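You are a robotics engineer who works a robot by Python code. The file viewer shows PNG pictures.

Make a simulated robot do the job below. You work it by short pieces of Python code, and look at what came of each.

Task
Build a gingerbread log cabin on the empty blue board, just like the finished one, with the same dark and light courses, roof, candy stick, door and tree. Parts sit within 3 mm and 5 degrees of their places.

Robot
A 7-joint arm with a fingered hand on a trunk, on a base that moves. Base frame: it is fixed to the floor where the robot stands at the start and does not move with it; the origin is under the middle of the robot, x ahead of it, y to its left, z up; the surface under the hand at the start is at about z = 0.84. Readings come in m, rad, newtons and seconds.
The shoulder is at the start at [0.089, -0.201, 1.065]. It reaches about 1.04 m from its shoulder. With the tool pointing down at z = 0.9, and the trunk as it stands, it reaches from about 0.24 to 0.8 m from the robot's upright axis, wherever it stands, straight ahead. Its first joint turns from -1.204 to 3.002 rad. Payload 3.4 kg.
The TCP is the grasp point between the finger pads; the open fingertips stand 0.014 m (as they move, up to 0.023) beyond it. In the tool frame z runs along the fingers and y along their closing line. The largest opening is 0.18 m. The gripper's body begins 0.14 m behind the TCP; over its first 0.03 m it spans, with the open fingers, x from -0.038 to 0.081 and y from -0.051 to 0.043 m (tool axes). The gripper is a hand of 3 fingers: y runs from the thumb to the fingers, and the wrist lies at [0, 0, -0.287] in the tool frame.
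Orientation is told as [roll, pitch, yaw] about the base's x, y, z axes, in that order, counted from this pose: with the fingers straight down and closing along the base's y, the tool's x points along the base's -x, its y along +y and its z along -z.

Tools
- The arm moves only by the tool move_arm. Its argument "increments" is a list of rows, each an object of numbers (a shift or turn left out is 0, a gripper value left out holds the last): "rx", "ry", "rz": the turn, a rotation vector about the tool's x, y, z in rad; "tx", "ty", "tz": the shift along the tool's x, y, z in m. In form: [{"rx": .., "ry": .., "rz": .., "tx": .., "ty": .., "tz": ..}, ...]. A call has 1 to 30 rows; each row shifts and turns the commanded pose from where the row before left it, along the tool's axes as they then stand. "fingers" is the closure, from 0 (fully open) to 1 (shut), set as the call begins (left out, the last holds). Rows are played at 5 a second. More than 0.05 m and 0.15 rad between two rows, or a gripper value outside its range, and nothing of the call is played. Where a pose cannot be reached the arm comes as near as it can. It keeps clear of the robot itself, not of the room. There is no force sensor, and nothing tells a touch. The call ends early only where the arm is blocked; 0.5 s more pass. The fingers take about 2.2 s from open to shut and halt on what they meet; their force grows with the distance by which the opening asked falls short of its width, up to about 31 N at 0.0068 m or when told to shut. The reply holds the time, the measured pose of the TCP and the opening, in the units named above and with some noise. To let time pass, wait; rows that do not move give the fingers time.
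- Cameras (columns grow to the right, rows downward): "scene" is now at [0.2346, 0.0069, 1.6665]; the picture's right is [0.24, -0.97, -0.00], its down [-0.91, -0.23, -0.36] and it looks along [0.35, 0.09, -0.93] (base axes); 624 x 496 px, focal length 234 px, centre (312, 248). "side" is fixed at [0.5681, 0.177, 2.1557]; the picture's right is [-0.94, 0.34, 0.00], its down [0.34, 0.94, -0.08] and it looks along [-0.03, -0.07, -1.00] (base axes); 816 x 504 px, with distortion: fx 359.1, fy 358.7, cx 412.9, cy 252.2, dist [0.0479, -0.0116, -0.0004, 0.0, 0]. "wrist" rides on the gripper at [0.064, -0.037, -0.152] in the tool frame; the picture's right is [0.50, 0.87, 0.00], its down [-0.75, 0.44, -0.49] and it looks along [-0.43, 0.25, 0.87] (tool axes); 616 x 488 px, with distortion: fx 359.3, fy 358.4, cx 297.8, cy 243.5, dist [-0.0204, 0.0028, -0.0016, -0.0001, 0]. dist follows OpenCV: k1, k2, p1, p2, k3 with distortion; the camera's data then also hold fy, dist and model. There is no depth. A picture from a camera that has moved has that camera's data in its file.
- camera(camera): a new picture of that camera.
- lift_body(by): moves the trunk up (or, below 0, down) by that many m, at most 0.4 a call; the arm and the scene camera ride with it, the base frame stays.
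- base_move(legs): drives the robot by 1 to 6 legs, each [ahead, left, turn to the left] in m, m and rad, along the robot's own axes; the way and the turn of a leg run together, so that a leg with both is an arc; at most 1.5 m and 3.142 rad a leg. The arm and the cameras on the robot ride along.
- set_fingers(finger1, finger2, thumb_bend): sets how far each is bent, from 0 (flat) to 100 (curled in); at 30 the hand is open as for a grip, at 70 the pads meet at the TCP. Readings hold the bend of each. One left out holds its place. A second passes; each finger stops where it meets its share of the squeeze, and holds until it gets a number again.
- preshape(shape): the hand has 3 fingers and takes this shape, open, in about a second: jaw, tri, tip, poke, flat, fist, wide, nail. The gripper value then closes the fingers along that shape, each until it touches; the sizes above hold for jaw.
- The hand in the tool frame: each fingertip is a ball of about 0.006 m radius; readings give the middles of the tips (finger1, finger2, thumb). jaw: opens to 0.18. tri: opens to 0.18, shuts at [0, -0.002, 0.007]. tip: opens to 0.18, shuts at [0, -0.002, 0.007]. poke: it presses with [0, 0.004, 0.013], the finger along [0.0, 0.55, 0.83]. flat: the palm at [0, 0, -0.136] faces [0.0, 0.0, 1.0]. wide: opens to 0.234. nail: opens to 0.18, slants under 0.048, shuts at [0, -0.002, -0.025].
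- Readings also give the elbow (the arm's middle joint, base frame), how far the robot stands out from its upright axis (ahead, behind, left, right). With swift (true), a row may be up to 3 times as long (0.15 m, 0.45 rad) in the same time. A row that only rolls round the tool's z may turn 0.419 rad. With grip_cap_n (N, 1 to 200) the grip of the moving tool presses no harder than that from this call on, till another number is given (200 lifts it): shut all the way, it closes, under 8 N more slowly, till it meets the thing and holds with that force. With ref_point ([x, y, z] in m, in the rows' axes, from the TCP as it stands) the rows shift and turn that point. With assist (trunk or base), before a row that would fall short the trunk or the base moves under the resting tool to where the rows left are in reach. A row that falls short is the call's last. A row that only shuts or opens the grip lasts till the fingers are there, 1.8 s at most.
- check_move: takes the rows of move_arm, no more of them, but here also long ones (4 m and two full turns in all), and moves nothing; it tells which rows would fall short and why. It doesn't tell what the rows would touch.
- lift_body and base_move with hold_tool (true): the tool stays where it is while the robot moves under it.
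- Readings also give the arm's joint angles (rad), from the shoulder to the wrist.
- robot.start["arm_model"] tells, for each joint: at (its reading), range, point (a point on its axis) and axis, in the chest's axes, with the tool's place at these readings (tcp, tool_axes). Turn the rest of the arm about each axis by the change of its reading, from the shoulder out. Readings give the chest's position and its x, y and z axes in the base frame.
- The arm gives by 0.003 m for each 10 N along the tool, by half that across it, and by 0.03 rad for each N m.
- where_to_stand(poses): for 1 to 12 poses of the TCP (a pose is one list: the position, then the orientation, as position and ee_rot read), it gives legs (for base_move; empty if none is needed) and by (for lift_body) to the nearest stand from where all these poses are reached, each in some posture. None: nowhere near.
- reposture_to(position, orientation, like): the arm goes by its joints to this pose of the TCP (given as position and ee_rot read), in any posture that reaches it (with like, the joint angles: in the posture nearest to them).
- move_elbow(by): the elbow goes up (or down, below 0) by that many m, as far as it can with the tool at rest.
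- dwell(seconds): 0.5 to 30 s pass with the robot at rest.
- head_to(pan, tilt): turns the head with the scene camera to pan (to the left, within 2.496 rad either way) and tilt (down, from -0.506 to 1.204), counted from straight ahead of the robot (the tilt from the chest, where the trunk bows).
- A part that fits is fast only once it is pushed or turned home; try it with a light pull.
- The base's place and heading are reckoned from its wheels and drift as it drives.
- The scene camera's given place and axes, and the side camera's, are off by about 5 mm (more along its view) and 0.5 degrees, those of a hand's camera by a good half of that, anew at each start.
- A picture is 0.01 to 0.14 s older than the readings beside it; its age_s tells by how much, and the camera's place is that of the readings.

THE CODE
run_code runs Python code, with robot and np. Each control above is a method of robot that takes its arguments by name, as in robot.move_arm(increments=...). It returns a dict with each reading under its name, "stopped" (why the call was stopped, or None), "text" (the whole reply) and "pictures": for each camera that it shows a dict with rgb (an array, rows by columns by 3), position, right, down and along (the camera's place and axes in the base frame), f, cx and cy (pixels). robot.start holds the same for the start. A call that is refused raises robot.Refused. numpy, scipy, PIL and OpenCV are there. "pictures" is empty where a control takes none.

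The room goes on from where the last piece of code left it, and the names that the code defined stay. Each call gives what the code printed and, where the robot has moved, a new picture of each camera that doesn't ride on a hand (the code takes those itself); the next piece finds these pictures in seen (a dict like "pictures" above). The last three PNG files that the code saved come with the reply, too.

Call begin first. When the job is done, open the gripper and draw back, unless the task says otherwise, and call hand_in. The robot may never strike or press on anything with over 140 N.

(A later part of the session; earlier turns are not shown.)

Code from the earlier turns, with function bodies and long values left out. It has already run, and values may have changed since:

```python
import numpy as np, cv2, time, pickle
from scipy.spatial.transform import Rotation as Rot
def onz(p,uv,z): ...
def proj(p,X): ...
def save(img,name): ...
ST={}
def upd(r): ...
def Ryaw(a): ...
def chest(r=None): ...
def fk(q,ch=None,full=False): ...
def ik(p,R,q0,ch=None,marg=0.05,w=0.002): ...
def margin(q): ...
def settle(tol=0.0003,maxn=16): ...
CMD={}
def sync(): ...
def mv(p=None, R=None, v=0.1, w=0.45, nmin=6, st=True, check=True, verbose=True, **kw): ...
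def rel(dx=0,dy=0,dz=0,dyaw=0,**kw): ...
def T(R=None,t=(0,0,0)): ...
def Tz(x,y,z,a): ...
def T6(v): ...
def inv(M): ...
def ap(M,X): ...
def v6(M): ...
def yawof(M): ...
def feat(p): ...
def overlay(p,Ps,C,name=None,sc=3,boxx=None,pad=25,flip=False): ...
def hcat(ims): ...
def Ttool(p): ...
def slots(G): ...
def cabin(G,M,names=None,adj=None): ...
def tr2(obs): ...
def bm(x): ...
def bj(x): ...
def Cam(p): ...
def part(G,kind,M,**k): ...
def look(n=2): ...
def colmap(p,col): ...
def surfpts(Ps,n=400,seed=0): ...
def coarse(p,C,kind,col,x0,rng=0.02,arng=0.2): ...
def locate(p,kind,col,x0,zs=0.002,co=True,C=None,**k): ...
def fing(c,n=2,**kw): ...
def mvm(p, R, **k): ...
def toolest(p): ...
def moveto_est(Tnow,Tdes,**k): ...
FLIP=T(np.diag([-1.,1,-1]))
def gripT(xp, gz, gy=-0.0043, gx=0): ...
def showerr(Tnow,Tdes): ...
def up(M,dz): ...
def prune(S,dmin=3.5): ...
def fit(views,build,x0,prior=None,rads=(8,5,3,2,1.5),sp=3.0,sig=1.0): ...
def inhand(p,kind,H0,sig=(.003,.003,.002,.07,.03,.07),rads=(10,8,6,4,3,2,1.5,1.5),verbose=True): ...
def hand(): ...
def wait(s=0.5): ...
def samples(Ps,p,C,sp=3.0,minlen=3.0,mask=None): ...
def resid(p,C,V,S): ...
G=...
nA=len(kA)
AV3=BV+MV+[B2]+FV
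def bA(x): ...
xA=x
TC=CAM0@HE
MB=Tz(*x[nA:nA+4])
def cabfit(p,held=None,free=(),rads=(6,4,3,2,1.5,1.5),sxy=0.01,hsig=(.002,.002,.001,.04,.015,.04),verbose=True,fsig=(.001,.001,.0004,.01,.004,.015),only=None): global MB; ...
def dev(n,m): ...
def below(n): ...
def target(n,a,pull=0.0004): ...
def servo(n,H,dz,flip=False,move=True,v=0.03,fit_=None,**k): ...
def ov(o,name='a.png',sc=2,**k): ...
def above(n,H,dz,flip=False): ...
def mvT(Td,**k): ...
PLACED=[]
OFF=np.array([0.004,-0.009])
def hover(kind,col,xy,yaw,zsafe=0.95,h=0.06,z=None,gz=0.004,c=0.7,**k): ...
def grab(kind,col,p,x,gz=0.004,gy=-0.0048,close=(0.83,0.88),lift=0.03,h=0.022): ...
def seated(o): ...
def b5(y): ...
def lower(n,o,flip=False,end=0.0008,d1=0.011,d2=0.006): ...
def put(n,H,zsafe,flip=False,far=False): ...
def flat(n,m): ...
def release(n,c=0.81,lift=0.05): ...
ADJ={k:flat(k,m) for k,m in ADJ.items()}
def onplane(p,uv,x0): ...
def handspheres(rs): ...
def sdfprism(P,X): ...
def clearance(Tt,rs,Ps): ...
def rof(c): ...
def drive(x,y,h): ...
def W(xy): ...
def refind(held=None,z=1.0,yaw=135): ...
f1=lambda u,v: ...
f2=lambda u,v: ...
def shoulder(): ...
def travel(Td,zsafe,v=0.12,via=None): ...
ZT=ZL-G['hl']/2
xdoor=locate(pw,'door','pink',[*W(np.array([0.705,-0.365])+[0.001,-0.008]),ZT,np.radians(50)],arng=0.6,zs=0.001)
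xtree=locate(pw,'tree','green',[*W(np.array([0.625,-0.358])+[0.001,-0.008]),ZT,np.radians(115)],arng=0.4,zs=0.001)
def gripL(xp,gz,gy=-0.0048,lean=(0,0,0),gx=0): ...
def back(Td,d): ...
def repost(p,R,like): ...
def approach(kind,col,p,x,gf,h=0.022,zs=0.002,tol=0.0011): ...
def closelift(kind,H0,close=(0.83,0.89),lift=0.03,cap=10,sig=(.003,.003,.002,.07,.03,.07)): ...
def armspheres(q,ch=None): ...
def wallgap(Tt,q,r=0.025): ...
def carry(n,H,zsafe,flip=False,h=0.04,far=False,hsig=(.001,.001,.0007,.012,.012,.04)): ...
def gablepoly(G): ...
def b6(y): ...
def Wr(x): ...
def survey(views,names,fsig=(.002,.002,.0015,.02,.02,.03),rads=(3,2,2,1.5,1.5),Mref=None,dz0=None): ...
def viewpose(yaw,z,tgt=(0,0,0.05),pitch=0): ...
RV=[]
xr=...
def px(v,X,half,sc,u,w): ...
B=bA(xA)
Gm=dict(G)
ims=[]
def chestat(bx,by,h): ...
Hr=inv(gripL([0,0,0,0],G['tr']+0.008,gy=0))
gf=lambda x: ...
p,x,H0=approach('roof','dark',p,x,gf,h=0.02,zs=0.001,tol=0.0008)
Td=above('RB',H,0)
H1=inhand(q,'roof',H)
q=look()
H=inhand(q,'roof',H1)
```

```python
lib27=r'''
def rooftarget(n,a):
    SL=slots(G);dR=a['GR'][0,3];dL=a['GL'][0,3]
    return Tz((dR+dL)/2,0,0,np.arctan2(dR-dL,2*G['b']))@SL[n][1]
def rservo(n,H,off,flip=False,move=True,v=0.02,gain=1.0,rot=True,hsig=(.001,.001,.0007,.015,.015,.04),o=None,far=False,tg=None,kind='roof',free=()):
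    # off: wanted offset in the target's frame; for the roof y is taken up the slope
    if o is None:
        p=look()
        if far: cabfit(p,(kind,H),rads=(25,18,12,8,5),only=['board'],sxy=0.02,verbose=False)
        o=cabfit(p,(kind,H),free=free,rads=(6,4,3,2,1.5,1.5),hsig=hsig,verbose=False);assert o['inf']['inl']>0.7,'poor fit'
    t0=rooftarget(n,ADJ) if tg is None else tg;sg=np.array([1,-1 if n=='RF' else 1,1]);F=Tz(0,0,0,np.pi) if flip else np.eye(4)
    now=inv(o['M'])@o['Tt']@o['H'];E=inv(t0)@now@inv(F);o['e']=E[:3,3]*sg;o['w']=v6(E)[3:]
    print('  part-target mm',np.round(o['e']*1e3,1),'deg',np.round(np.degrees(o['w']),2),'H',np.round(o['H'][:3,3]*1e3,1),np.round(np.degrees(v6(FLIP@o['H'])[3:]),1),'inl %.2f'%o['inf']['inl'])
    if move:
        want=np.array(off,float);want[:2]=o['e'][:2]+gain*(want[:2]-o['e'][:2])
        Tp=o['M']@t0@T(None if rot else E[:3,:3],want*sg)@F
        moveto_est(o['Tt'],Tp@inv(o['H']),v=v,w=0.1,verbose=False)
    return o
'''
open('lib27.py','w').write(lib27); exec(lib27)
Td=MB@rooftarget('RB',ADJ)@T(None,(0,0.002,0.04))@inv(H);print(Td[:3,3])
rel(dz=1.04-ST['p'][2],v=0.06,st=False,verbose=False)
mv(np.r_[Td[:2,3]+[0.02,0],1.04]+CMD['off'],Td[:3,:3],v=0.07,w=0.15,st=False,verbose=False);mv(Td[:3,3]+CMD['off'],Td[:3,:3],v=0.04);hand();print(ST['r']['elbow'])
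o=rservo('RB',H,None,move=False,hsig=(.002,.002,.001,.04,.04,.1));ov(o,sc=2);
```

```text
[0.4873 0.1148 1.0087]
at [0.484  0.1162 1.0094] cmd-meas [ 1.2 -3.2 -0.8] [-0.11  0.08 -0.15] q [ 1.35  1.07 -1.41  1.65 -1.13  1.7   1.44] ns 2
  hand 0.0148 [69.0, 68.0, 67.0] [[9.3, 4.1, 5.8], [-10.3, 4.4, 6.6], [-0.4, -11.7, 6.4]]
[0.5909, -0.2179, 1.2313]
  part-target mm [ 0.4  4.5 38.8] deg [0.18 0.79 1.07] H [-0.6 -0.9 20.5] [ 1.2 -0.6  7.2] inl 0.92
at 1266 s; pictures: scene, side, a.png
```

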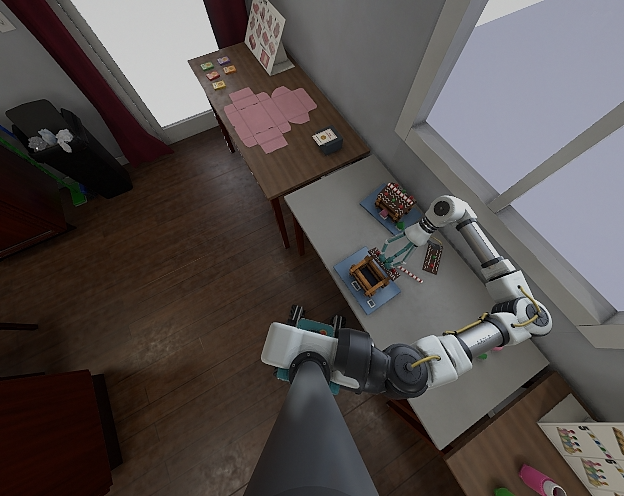

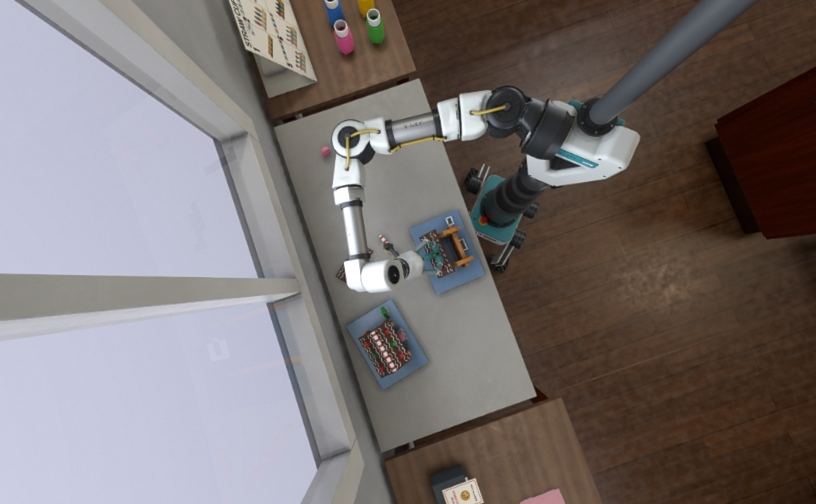

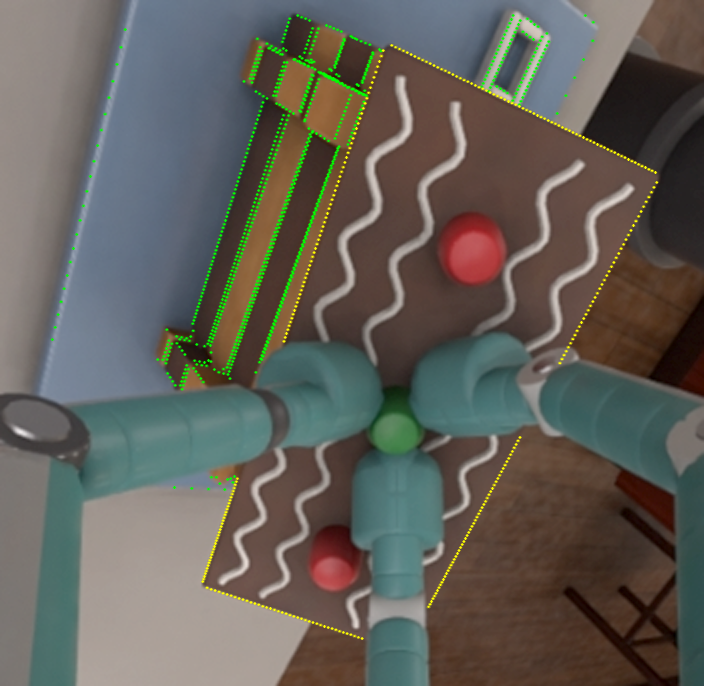

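```python
o=rservo('RB',o['H'],(0,0.0025,0.016),o=o)
o=rservo('RB',o['H'],(0,0.0025,0.010),v=0.008,gain=0.8)
o=rservo('RB',o['H'],(0,0.002,0.005),v=0.006,gain=0.7,rot=False)
o=rservo('RB',o['H'],None,move=False);ov(o,sc=2.5,boxx=(120,10,480,380));hand()
```

```text
part-target mm [ 0.4  4.5 38.8] deg [0.18 0.79 1.07] H [-0.6 -0.9 20.5] [ 1.2 -0.6  7.2] inl 0.92
  part-target mm [-0.6  1.8 16.2] deg [0.13 0.46 0.26] H [-0.5 -0.9 20.6] [ 0.9 -0.2  7.5] inl 0.94
  part-target mm [-0.8  2.1 10.8] deg [-0.19 -0.24  0.11] H [-0.5 -0.9 20.6] [ 0.8 -0.3  7.5] inl 0.93
  part-target mm [0.1 2.3 5.2] deg [-0.32 -0.2  -0.57] H [-0.6 -0.8 20.7] [ 0.7 -0.3  6.8] inl 0.93
  hand 0.0146 [69.0, 68.0, 67.0] [[9.5, 5.1, 6.2], [-10.3, 4.4, 6.6], [0.1, -11.0, 6.1]]
at 1274 s; pictures: scene, side, a.png
```

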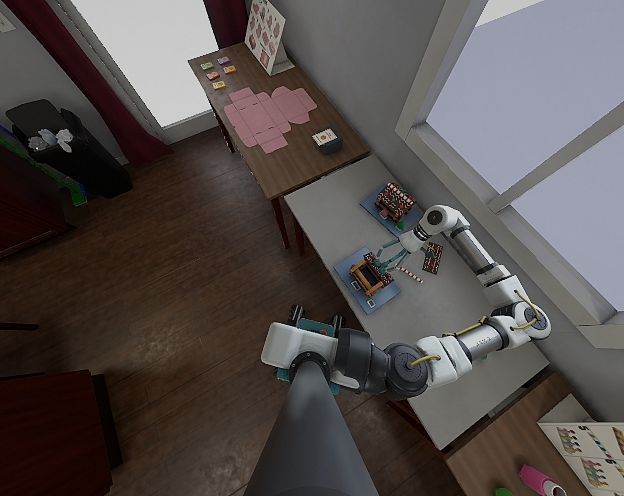

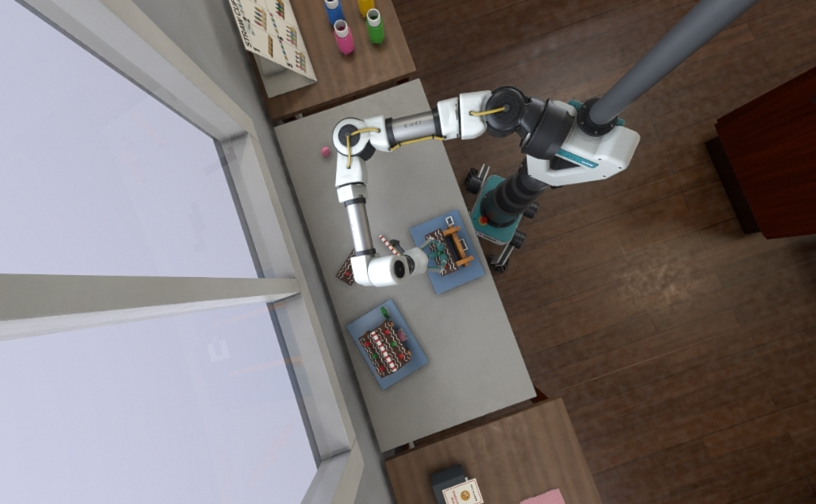

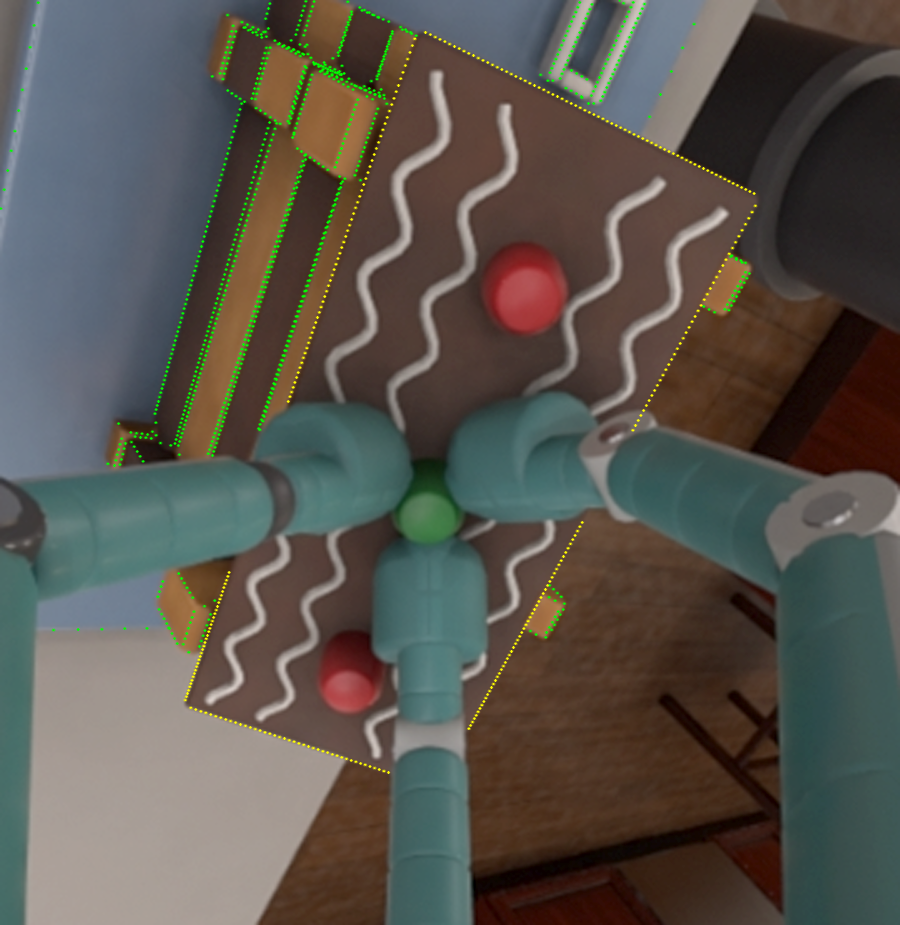

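```python
o=rservo('RB',o['H'],(0,0.0012,0.0025),v=0.005,gain=0.7,o=o)
o=rservo('RB',o['H'],(0,0.0006,0.0007),v=0.004,gain=0.7,rot=False)
o=rservo('RB',o['H'],None,move=False);hand();ov(o,sc=2,boxx=(120,10,480,380));
```

```text
part-target mm [0.1 2.3 5.2] deg [-0.32 -0.2  -0.57] H [-0.6 -0.8 20.7] [ 0.7 -0.3  6.8] inl 0.93
  part-target mm [1.1 2.3 2.5] deg [-0.96 -1.13  0.49] H [-0.8 -1.  20.7] [ 0.  -1.5  7.5] inl 0.90
  part-target mm [-0.6  0.9  0.8] deg [-0.46 -0.31 -0.05] H [-0.7 -0.8 20.7] [ 0.6 -0.7  6.9] inl 0.91
  hand 0.014 [69.0, 68.0, 67.0] [[8.9, 5.5, 5.7], [-10.3, 4.4, 6.6], [0.1, -11.0, 6.1]]
at 1280 s; pictures: scene, side, a.png
```

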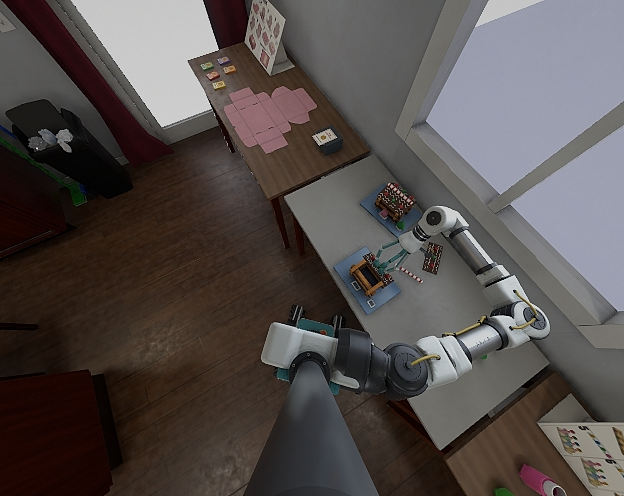

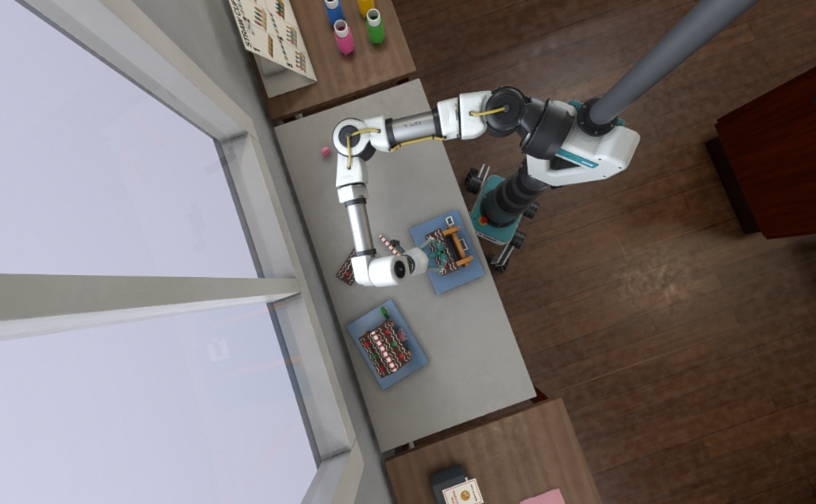

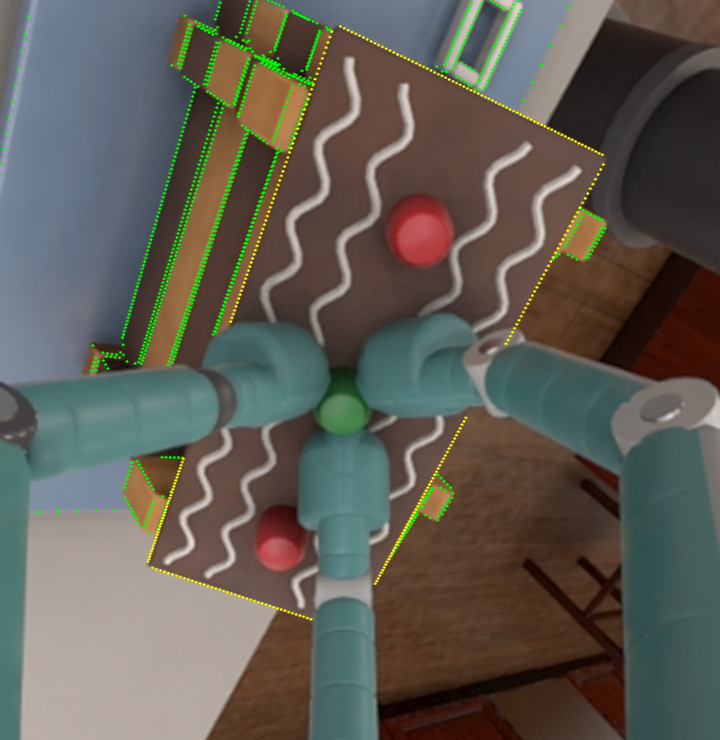

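```python
lib28=r'''
def rrelease(n,t0=None,c=(0.89,0.85),d=0.05):
    for k in c: fing(k,n=2)
    wait();PLACED.append(n);ADJ[n]=rooftarget(n,ADJ) if t0 is None else t0
    z=CMD['R'][:,2];rel(*(-z*0.018),v=0.015,st=False,verbose=False);rel(*(-z*(d-0.018)),v=0.04,verbose=False);fing(0.3,n=1);wait()
    o=cabfit(look(),free=[n],fsig=(.002,.002,.002,.03,.03,.03));ADJ[n]=o['adj'][n];return o
'''
open('lib28.py','w').write(lib28); exec(lib28)
o=rrelease('RB');ov(o,sc=2);E=inv(rooftarget('RB',ADJ))@ADJ['RB'];print(E[:3,3]*1e3,np.degrees(v6(E)[3:]))
```

```text
cab [0.4262 0.1108 0.8525] yaw 2.16 tilt [-0.07  0.  ] med 0.16 inl 0.96 n 502
   RB off mm [-0.6 -0.1  0.6] deg [-0.1 -0.1  1. ]
[-0.6507  0.9638  0.0454] [-0.1438 -0.0385 -0.1565]
at 1289 s; pictures: scene, side, a.png
```

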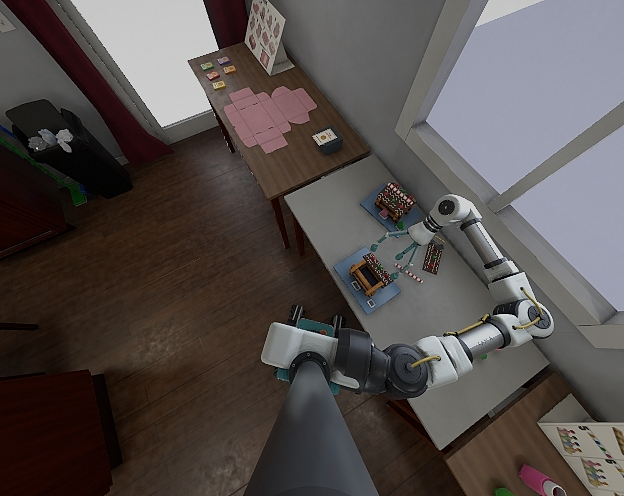

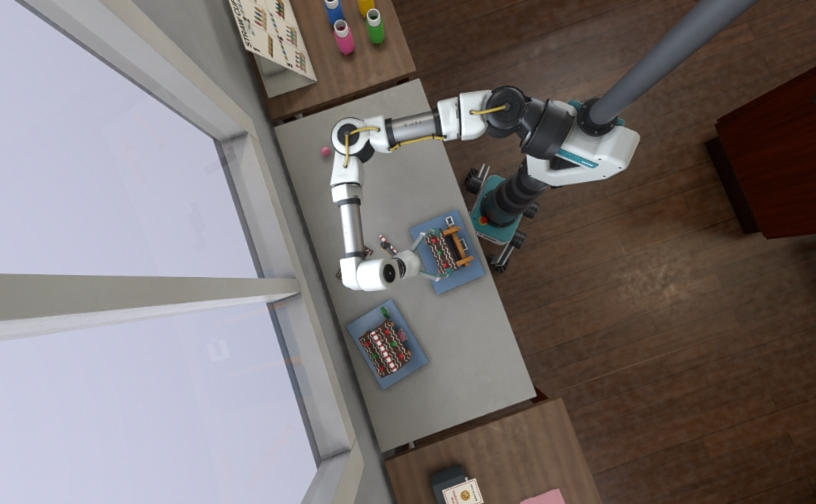

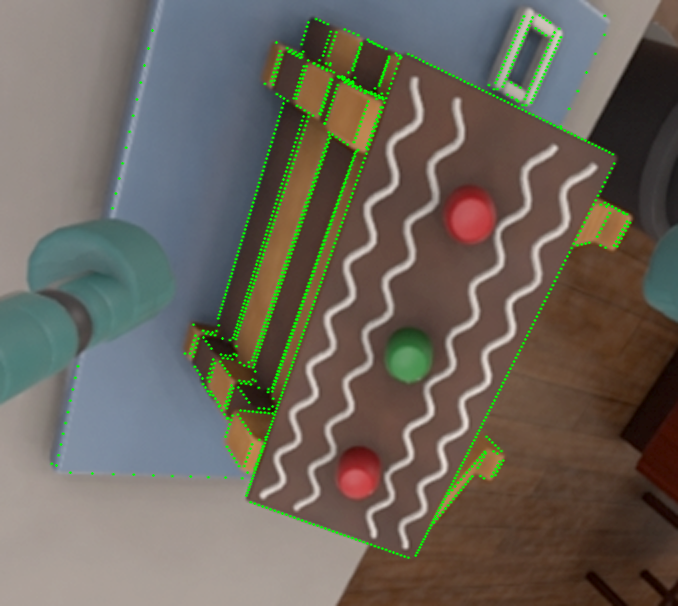

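```python
res=[]
for fl in(True,False):
  Td=MB@rooftarget('RF',ADJ)@T(None,(0,0,0.02))@(Tz(0,0,0,np.pi) if fl else np.eye(4))@inv(Hr)
  for bx in(-0.32,-0.24,-0.16,-0.08):
    for by in(-0.15,0.0,0.15,0.3):
        for h in(0.0,0.4,0.8):
            ch=chestat(bx,by,h);q,e=ik(Td[:3,3],Td[:3,:3],np.array([1.0,1.3,-1.2,1.9,-1.9,1.2,-1.2 if fl else 1.8]),ch,w=0.004)
            if e<0.002: res.append((round(margin(q).min(),2),fl,bx,by,h,np.round(q,2).tolist(),np.round(fk(q,ch,True)[2][3],2).tolist()))
res.sort(key=lambda r:-r[0])
for r_ in res[:8]: print(r_)
rel(dx=0.03,dz=0.05,st=False,verbose=False)
mv([0.62,0.05,1.04]+CMD['off'],Ryaw(np.radians(150)),st=False,verbose=False)
mv([0.70,0.05,0.98]+CMD['off'],Ryaw(np.radians(217)));CMD['off']=CMD['p']-ST['p'];p=look()
xr=locate(p,'roof','dark',[*W(np.array([0.748,0.047])+OFF),ZT,np.radians(217)],zs=0.001)
gf=lambda x:gripL(x,G['tr']+0.0075,gy=0);q,e=ik(gf(xr)[:3,3],gf(xr)[:3,:3],ST['q']);print(q,wallgap(gf(xr),q),ST['r']['elbow'])
save(p['rgb'],'g.png')
```

```text
(np.float64(0.73), False, -0.32, 0.3, 0.0, [1.37, 0.85, -1.33, 1.66, -2.13, 1.21, 0.79], [-0.02, -0.17, 1.23])
(np.float64(0.66), True, -0.32, 0.15, 0.0, [1.46, 0.53, -1.44, 1.58, -2.2, 1.3, -2.11], [0.05, -0.22, 1.24])
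(np.float64(0.65), True, -0.32, 0.3, 0.0, [1.38, 0.85, -1.35, 1.66, -2.12, 1.2, -2.35], [-0.02, -0.17, 1.23])
(np.float64(0.65), False, -0.32, 0.15, 0.0, [1.44, 0.53, -1.42, 1.58, -2.21, 1.32, 1.02], [0.05, -0.22, 1.23])
(np.float64(0.61), True, -0.32, 0.15, 0.4, [1.33, 1.06, -1.3, 1.88, -2.23, 1.4, -1.98], [0.1, -0.24, 1.23])
(np.float64(0.6), False, -0.32, 0.15, 0.4, [1.32, 1.06, -1.28, 1.88, -2.24, 1.4, 1.16], [0.1, -0.24, 1.23])
(np.float64(0.59), True, -0.32, 0.3, 0.4, [1.15, 1.43, -1.15, 1.92, -2.11, 1.18, -2.22], [0.0, -0.19, 1.26])
(np.float64(0.59), True, -0.24, 0.15, 0.0, [1.45, 0.61, -1.44, 1.86, -2.24, 1.42, -1.94], [0.12, -0.25, 1.24])
at [0.6976 0.0528 0.9791] cmd-meas [ 0.3 -4.6  0.8] [-0.01 -0.37  0.18] q [ 1.41  1.24 -1.37  1.6  -1.63  1.61 -1.08] ns 3
locate roof [0.7574 0.0358 0.8406] yaw 216.9 score 0.79 med 0.12 inl 1.00 n 197
[ 1.2485  1.1779 -1.4326  1.3229 -1.6554  1.3669 -1.2764] (0.015, array([ 0.811, -0.003,  1.149])) [0.575, -0.2823, 1.2624]
at 1299 s; pictures: scene, side, g.png
```

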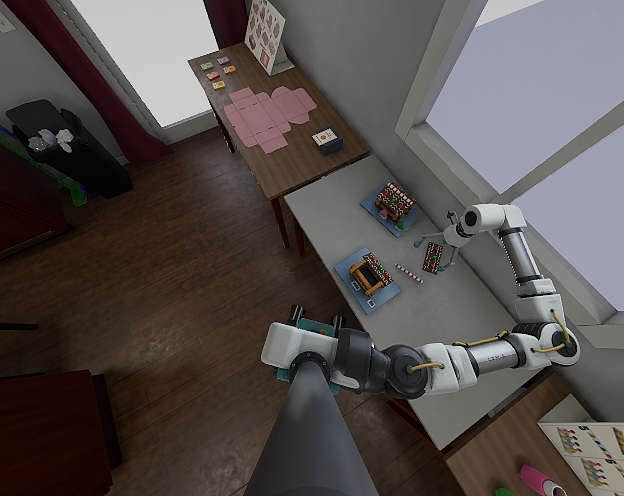

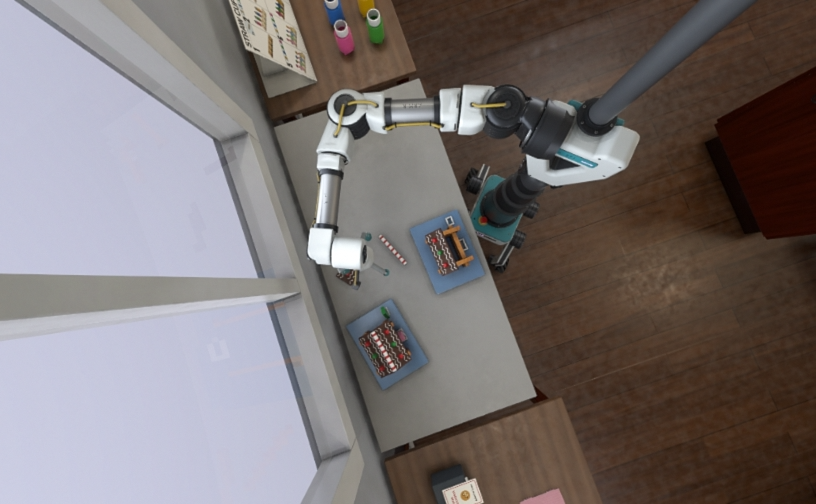

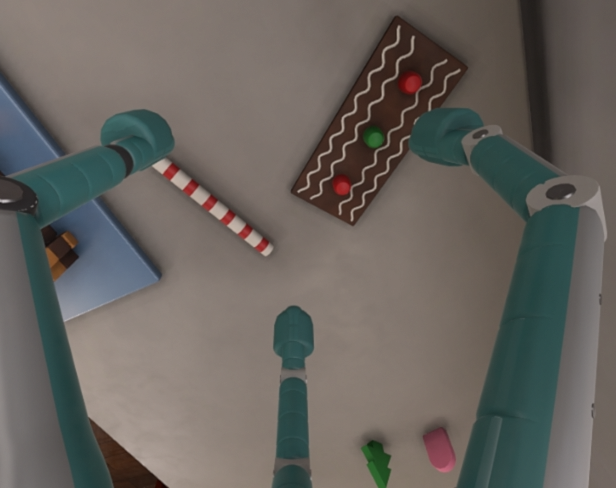

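```python
ex=onz(seen['side'],[[308,255],[310,232]],1.27);print(ex,armspheres(ST['q'])[2]);gap=0.875-ex[:,0].max()-(0.811-armspheres(ST['q'])[2][0]);print(gap);assert gap>0.018
xr[2]=ZT;fing(0.8,n=1);mv(up(gf(xr),0.045)[:3,3]+CMD['off'],gf(xr)[:3,:3],v=0.05);p=look();x=locate(p,'roof','dark',xr,co=False,zs=0.001);print(wallgap(Ttool(p),ST['q']))
p,x,H0=approach('roof','dark',p,x,gf,h=0.02,zs=0.001,tol=0.0008)
H=closelift('roof',H0,close=(0.88,0.95),lift=0.015)
```

```text
[[ 0.7903  0.0315  1.27  ]
 [ 0.7676 -0.021   1.27  ]] [0.7538 0.0255 1.2678 0.052 ]
0.02751378797966675
at [0.7573 0.0347 0.9065] cmd-meas [ 0.4 -3.5  1. ] [-0.01 -0.37  0.06] q [ 1.31  1.21 -1.4   1.38 -1.65  1.46 -1.26] ns 3
locate roof [0.7569 0.0359 0.8399] yaw 216.9 score 0.00 med 0.09 inl 1.00 n 189
(0.017, array([ 0.809, -0.005,  1.197]))
locate roof [0.757  0.0362 0.8402] yaw 216.9 score 0.00 med 0.08 inl 1.00 n 213
locate roof [0.7575 0.0356 0.8407] yaw 216.9 score 0.00 med 0.07 inl 1.00 n 241
  err mm [-0.8  1.  -0.6] deg [ 0.18  0.08 -0.02]
locate roof [0.7567 0.0356 0.8412] yaw 216.9 score 0.00 med 0.08 inl 1.00 n 242
  err mm [ 0.4 -0.2 -0.4] deg [0.15 0.05 0.01]
  hand 0.014 [69.0, 68.0, 67.0] [[7.9, 5.3, 6.7], [-10.2, 5.7, 7.2], [-0.4, -10.9, 5.9]]
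  hand 0.0141 [69.0, 68.0, 66.0] [[8.1, 5.3, 7.3], [-10.2, 5.7, 7.2], [-0.4, -10.9, 5.9]]
inhand [-1.2 -1.8 20.9] rot [-0.8 -0.3  0.2] med 0.07 inl 1.00 sd [ 0.1  0.1  0.3 10.6  4.4  1.6]
  H0 [ 0.2  0.4 21.2] [-0.1  0.   0. ]
at 1320 s; pictures: scene, side, g.png
```

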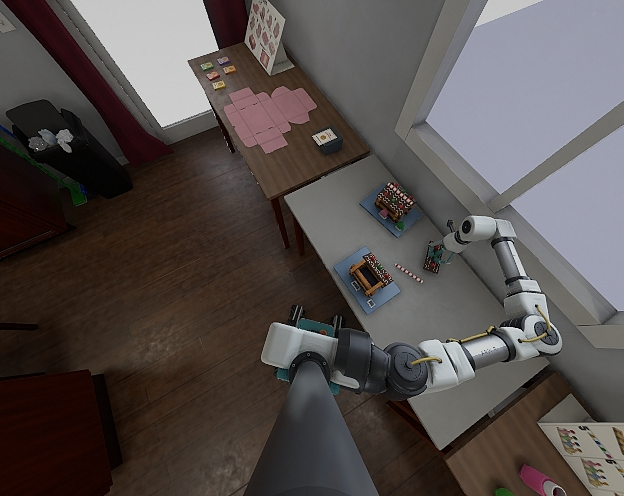

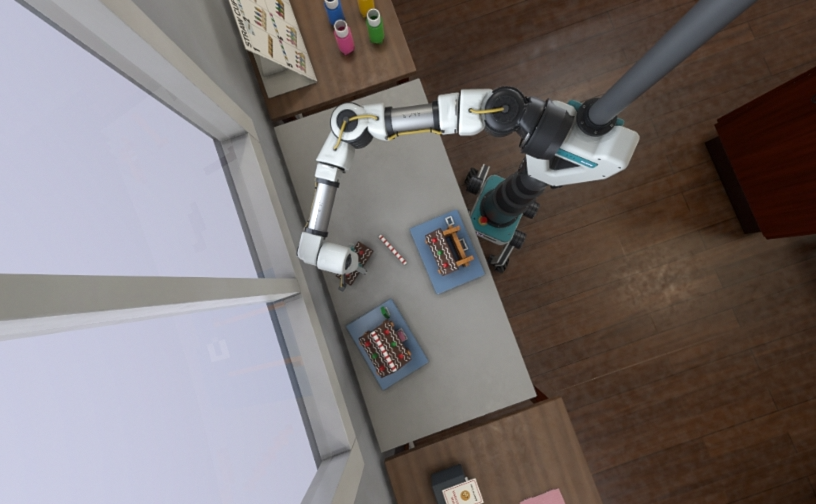

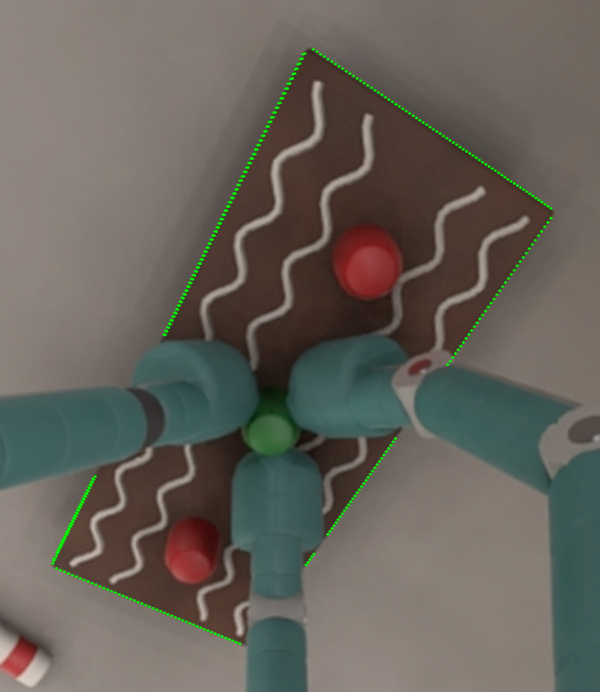

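```python
rel(dx=-0.035,dy=-0.04,dz=0.08,v=0.05,st=False,verbose=False);rel(dy=-0.03,dz=0.02,dyaw=np.radians(50),w=0.25,verbose=False)
lib29=r'''
def drive(x,y,h,turnfirst=False):
    bx,by,bh=ST['r']['robot x, y, heading'];d=Rot.from_rotvec([0,0,-(h if turnfirst else bh)]).apply([x-bx,y-by,0])
    legs=[[float(d[0]),float(d[1]),0.0]]
    if abs(h-bh)>0.02: legs.insert(0 if turnfirst else 1,[0.0,0.0,float(h-bh)])
    r=upd(robot.base_move(legs=legs))
    if r['stopped']: print('BASE STOPPED',r['text'])
    n=settle(maxn=30);sync();CMD['off']=np.zeros(3);print('base',ST['r']['robot x, y, heading'],'tcp',ST['p'],'settle',n,'chest',ST['r']['chest position'])
'''
open('lib29.py','w').write(lib29); exec(lib29)
drive(-0.25,0.15,0.4,turnfirst=True);hand();q=look();H=inhand(q,'roof',H,sig=(.003,.003,.002,.07,.07,.2))
FL=Tz(0,0,0,np.pi);Td=MB@rooftarget('RF',ADJ)@T(None,(0,-0.002,0.045))@FL@inv(H);print(Td[:3,3])
mv([0.37,-0.10,1.0],Td[:3,:3],w=0.15);hand();q=look();H=inhand(q,'roof',H,sig=(.003,.003,.002,.07,.07,.2));overlay(q,part(G,'roof',H),TC,'g.png',sc=1.2,boxx=(0,0,616,488));CMD['off']=CMD['p']-ST['p']
```

```text
base [-0.2591, 0.1488, 0.426] tcp [ 0.3584 -0.1072  0.9757] settle 7 chest [-0.2493, 0.1444, 1.2837]
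  hand 0.0139 [69.0, 68.0, 67.0] [[9.1, 3.3, 6.0], [-9.8, 4.5, 6.2], [0.0, -13.1, 7.4]]
inhand [-1.2 -1.5 21. ] rot [ 1.1 -0.7  0.1] med 0.08 inl 0.93 sd [ 0.1  0.1  0.3 12.1  5.1  2. ]
[0.3631 0.1083 1.0126]
at [ 0.3706 -0.0992  1.0011] cmd-meas [-0.6 -0.8 -1.1] [ 0.2  -0.13  0.02] q [ 1.27  1.71 -1.32  2.1  -2.02  1.09 -2.24] ns 2
  hand 0.0143 [69.0, 68.0, 66.0] [[7.4, 5.5, 5.9], [-10.0, 5.2, 7.1], [0.0, -12.0, 6.6]]
inhand [-1.2 -1.8 21.3] rot [-1.   0.7 -1.2] med 0.08 inl 1.00 sd [ 0.1  0.1  0.3 10.4  4.5  1.6]
at 1342 s; pictures: scene, side, g.png
```

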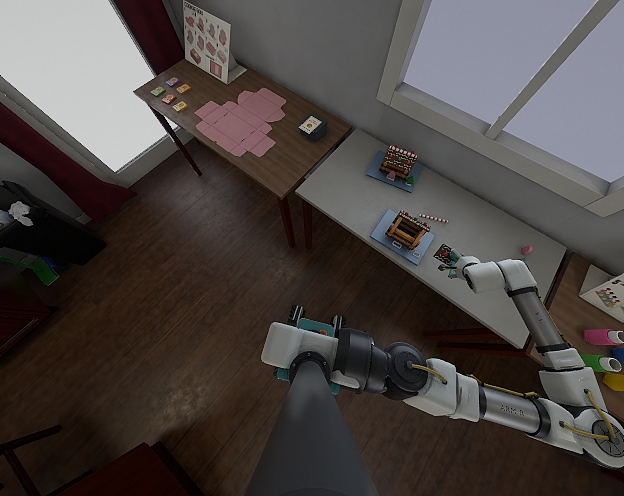

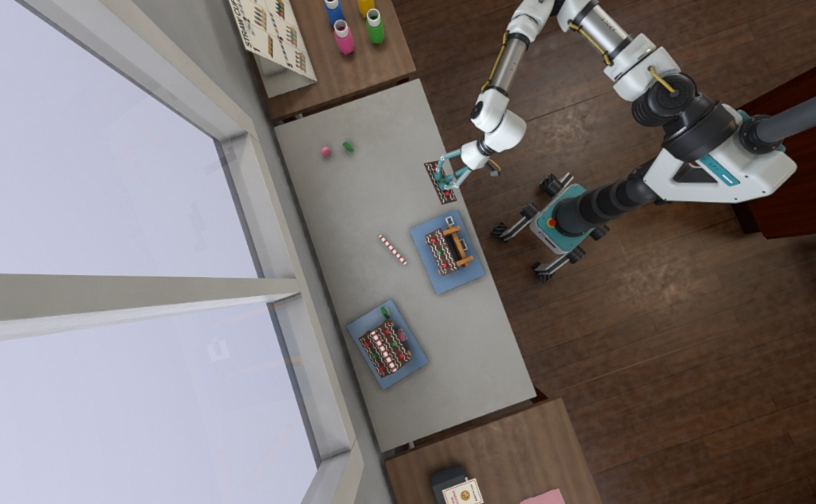

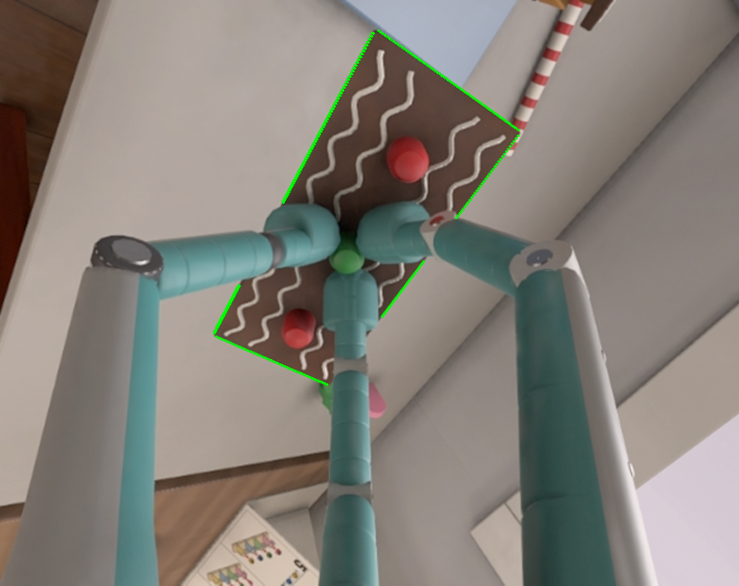

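```python
Td=MB@rooftarget('RF',ADJ)@T(None,(0,-0.002,0.06))@FL@inv(H)
mv(np.r_[Td[0,3],-0.08,Td[2,3]]+CMD['off'],Td[:3,:3],v=0.05,st=False,verbose=False);mv(Td[:3,3]+CMD['off'],Td[:3,:3],v=0.06)
o=rservo('RF',H,None,flip=True,move=False,hsig=(.002,.002,.001,.04,.04,.1),far=True);print(MB[:3,3],np.degrees(yawof(MB)));ov(o,sc=2);
```

```text
at [0.3539 0.1092 1.0243] cmd-meas [-0.5 -1.7 -0.5] [-0.03  0.13 -0.08] q [ 1.37  1.12 -1.28  2.17 -2.22  1.59 -1.81] ns 4
  part-target mm [-4.8  4.1 57. ] deg [-1.53  1.77  1.36] H [-1.2 -1.5 21.4] [ 0.4 -0.8  0.4] inl 0.94
[0.4222 0.1163 0.8533] 2.687747250588006
at 1349 s; pictures: scene, side, a.png
```

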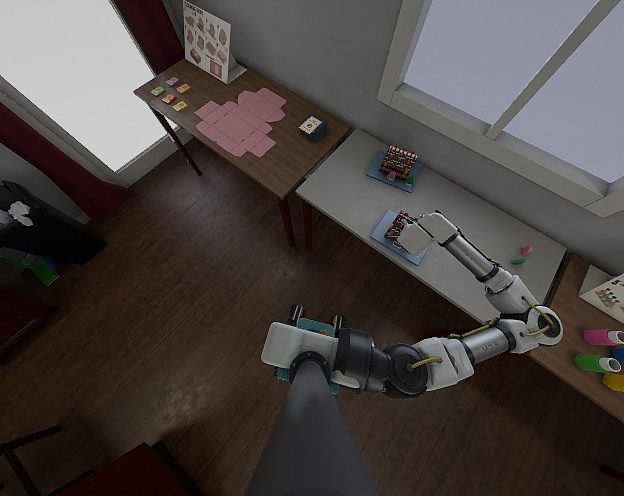

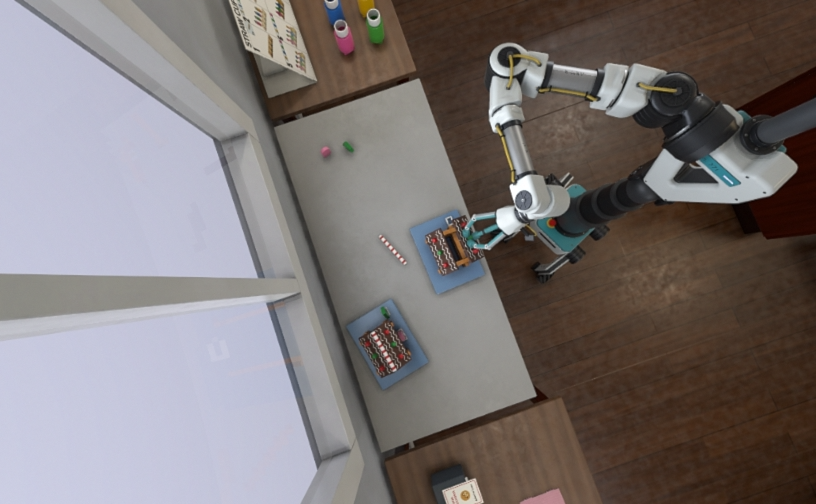

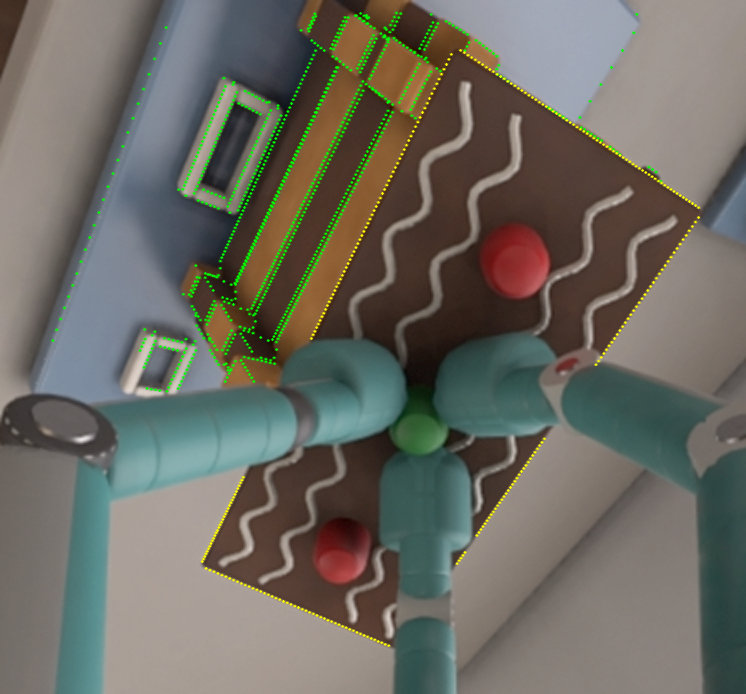

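```python
k=dict(flip=True)
o=rservo('RF',o['H'],(0,0.0025,0.025),o=o,**k)
o=rservo('RF',o['H'],(0,0.0025,0.015),v=0.01,gain=0.8,**k)
o=rservo('RF',o['H'],(0,0.0022,0.010),v=0.006,gain=0.7,**k)
o=rservo('RF',o['H'],None,move=False,**k)
if abs(o['e'][1]-0.0022)<0.0012 and abs(o['w'][2])<0.015:
    o=rservo('RF',o['H'],(0,0.002,0.005),v=0.006,gain=0.7,rot=False,o=o,**k)
    o=rservo('RF',o['H'],None,move=False,**k)
ov(o,sc=2,boxx=(120,10,480,380));hand()
```

```text
part-target mm [-4.8  4.1 57. ] deg [-1.53  1.77  1.36] H [-1.2 -1.5 21.4] [ 0.4 -0.8  0.4] inl 0.94
  part-target mm [-0.6  3.1 25.1] deg [ 1.32 -0.91 -1.24] H [-1.3 -1.6 21.6] [-0.6  0.1 -1. ] inl 0.93
  part-target mm [ 0.   1.9 15.8] deg [ 0.64 -0.18 -0.12] H [-1.3 -1.6 21.4] [-1.1  0.3 -0.9] inl 0.92
  part-target mm [0.2 1.6 9.4] deg [-0.63 -0.41  0.47] H [-1.1 -1.7 21.4] [-0.4  0.7 -0.4] inl 0.93
  part-target mm [0.2 1.6 9.4] deg [-0.63 -0.41  0.47] H [-1.1 -1.7 21.4] [-0.4  0.7 -0.4] inl 0.93
  part-target mm [-0.   1.   5.7] deg [-1.14 -0.34  0.32] H [-1.2 -1.8 20.7] [ 0.   0.6 -0.7] inl 0.94
  hand 0.0141 [69.0, 68.0, 67.0] [[8.1, 4.4, 5.3], [-9.6, 4.7, 6.4], [0.2, -12.1, 6.6]]
at 1360 s; pictures: scene, side, a.png
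```

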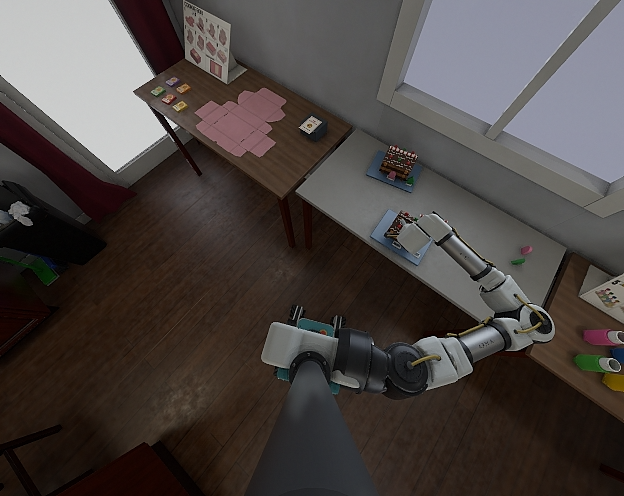

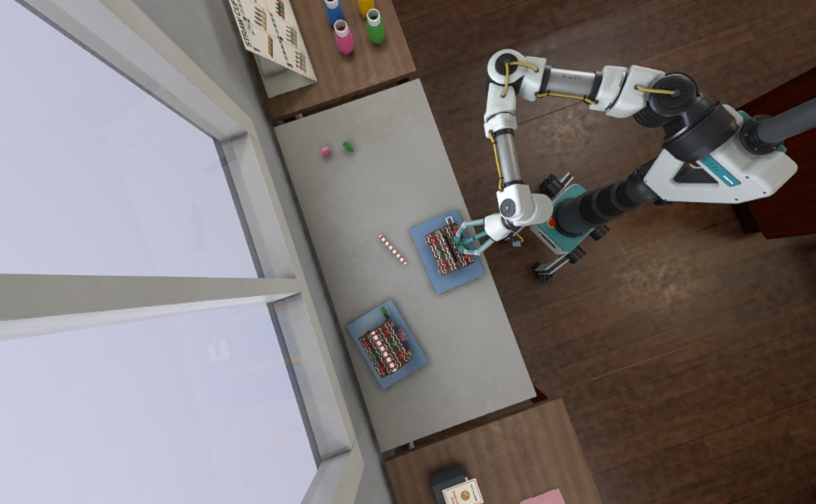

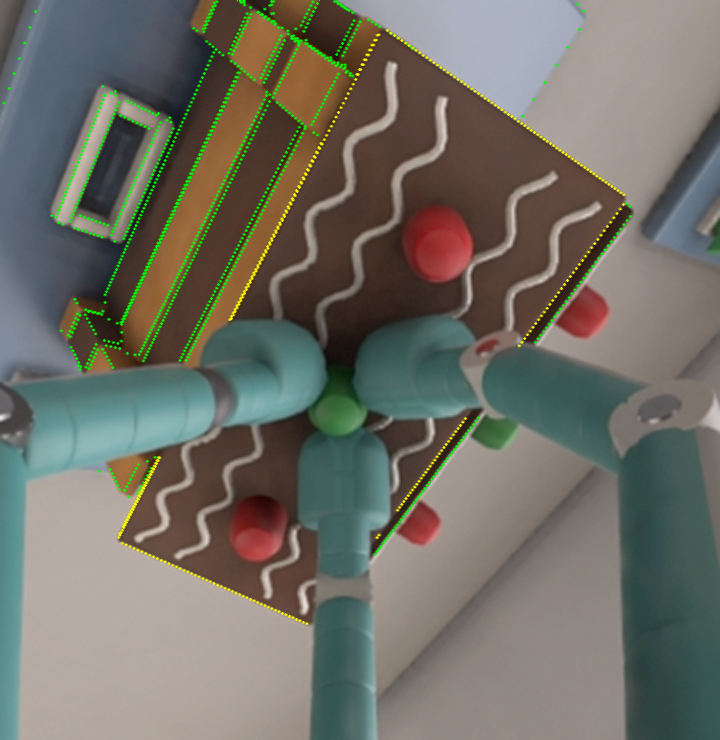

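```python
o=rservo('RF',o['H'],(0,0.0014,0.0028),v=0.005,gain=0.8,rot=False,o=o,**k)
o=rservo('RF',o['H'],(0,0.0007,0.0008),v=0.004,gain=0.7,rot=False,**k)
o=rservo('RF',o['H'],None,move=False,**k);hand()
if abs(o['e'][0])<0.001 and -0.0005<o['e'][1]<0.0014 and o['e'][2]<0.0017:
    o=rrelease('RF');E=inv(rooftarget('RF',ADJ))@ADJ['RF'];print(E[:3,3]*1e3,np.degrees(v6(E)[3:]))
ov(o,sc=2);
```

```text
part-target mm [-0.   1.   5.7] deg [-1.14 -0.34  0.32] H [-1.2 -1.8 20.7] [ 0.   0.6 -0.7] inl 0.94
  part-target mm [0.5 1.4 3.7] deg [-1.28 -0.29  0.81] H [-1.2 -1.7 20.6] [ 0.1  0.5 -0.2] inl 0.90
  part-target mm [0.1 1.4 0.6] deg [-0.69 -0.08  0.62] H [-1.3 -1.9 20.6] [-0.4  0.3 -0.4] inl 0.92
  hand 0.0141 [69.0, 68.0, 67.0] [[8.1, 4.4, 5.3], [-9.6, 4.7, 6.4], [-0.4, -12.0, 6.4]]
cab [0.4229 0.1162 0.8525] yaw 2.67 tilt [ 0.  -0.1] med 0.11 inl 0.92 n 615
   RF off mm [ 0.2 -0.8  0.8] deg [0.3 0.  1.1]
[-0.2759 -0.4705  0.6777] [ 0.0099 -0.2421 -0.1396]
at 1374 s; pictures: scene, side, a.png
```

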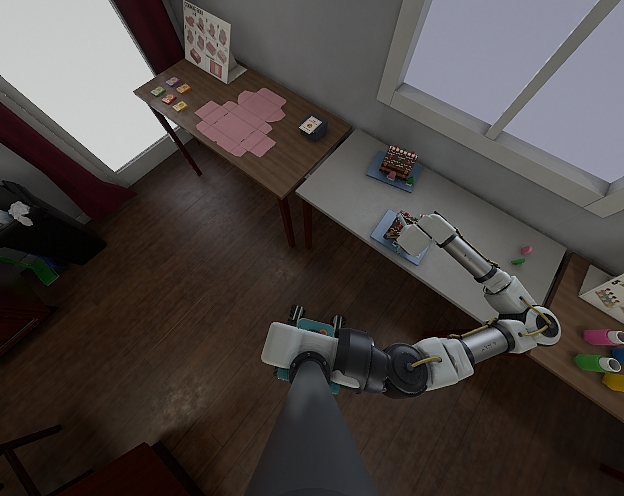

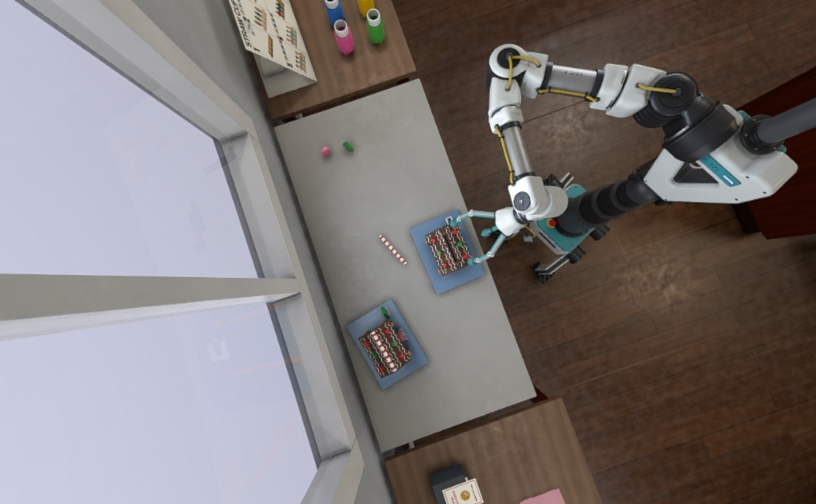

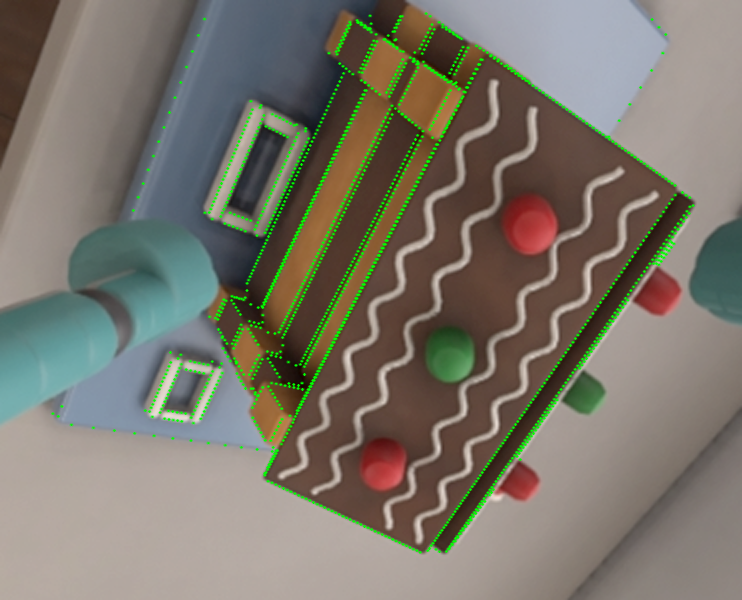

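```python
rel(dx=-0.02,dz=0.06,st=False,verbose=False);mv([0.33,0.02,1.12],Ryaw(np.radians(200)),verbose=False)
drive(-0.02,0.25,0.39);fing(0.3,n=1)
o=refind(z=1.09)
xs=np.array([*W(np.array([0.601,0.045])+OFF),ZT+0.007,np.radians(112)])
travel(T(Ryaw(xs[3]),(xs[0]+0.0,xs[1],0.93)),1.09);p=look()
_cm=colmap
def colmap(p,col):
    if col=='stick':
        F=feat(p);return (F[...,0]>72)|(F[...,1]>20)
    return _cm(p,col)
xs=locate(p,'stick','stick',xs,zs=0.001);overlay(p,part(G,'stick',Tz(*xs)),Cam(p),'g.png',sc=3);
```

```text
base [-0.0228, 0.2518, 0.401] tcp [0.5642 0.1081 1.1206] settle 5 chest [-0.0112, 0.246, 1.2839]
at [0.4418 0.1152 1.0909] cmd-meas [ 1.1  1.  -0.9] [-0.08  0.32 -0.05] q [ 1.42  1.3  -1.1   2.08 -1.47  1.86  0.4 ] ns 2
cab [0.4238 0.1165 0.8524] yaw 2.69 tilt [ 0.1  -0.03] med 0.22 inl 0.84 n 463
at [0.6071 0.0435 0.9289] cmd-meas [ 2.5 -0.9  0.2] [ 0.09 -0.21 -0.13] q [ 1.19  1.25 -1.22  1.54 -1.7   1.54  0.28] ns 2
locate stick [0.6061 0.0433 0.8474] yaw 112.8 score 0.82 med 0.53 inl 0.92 n 164
at 1397 s; pictures: scene, side, g.png
```

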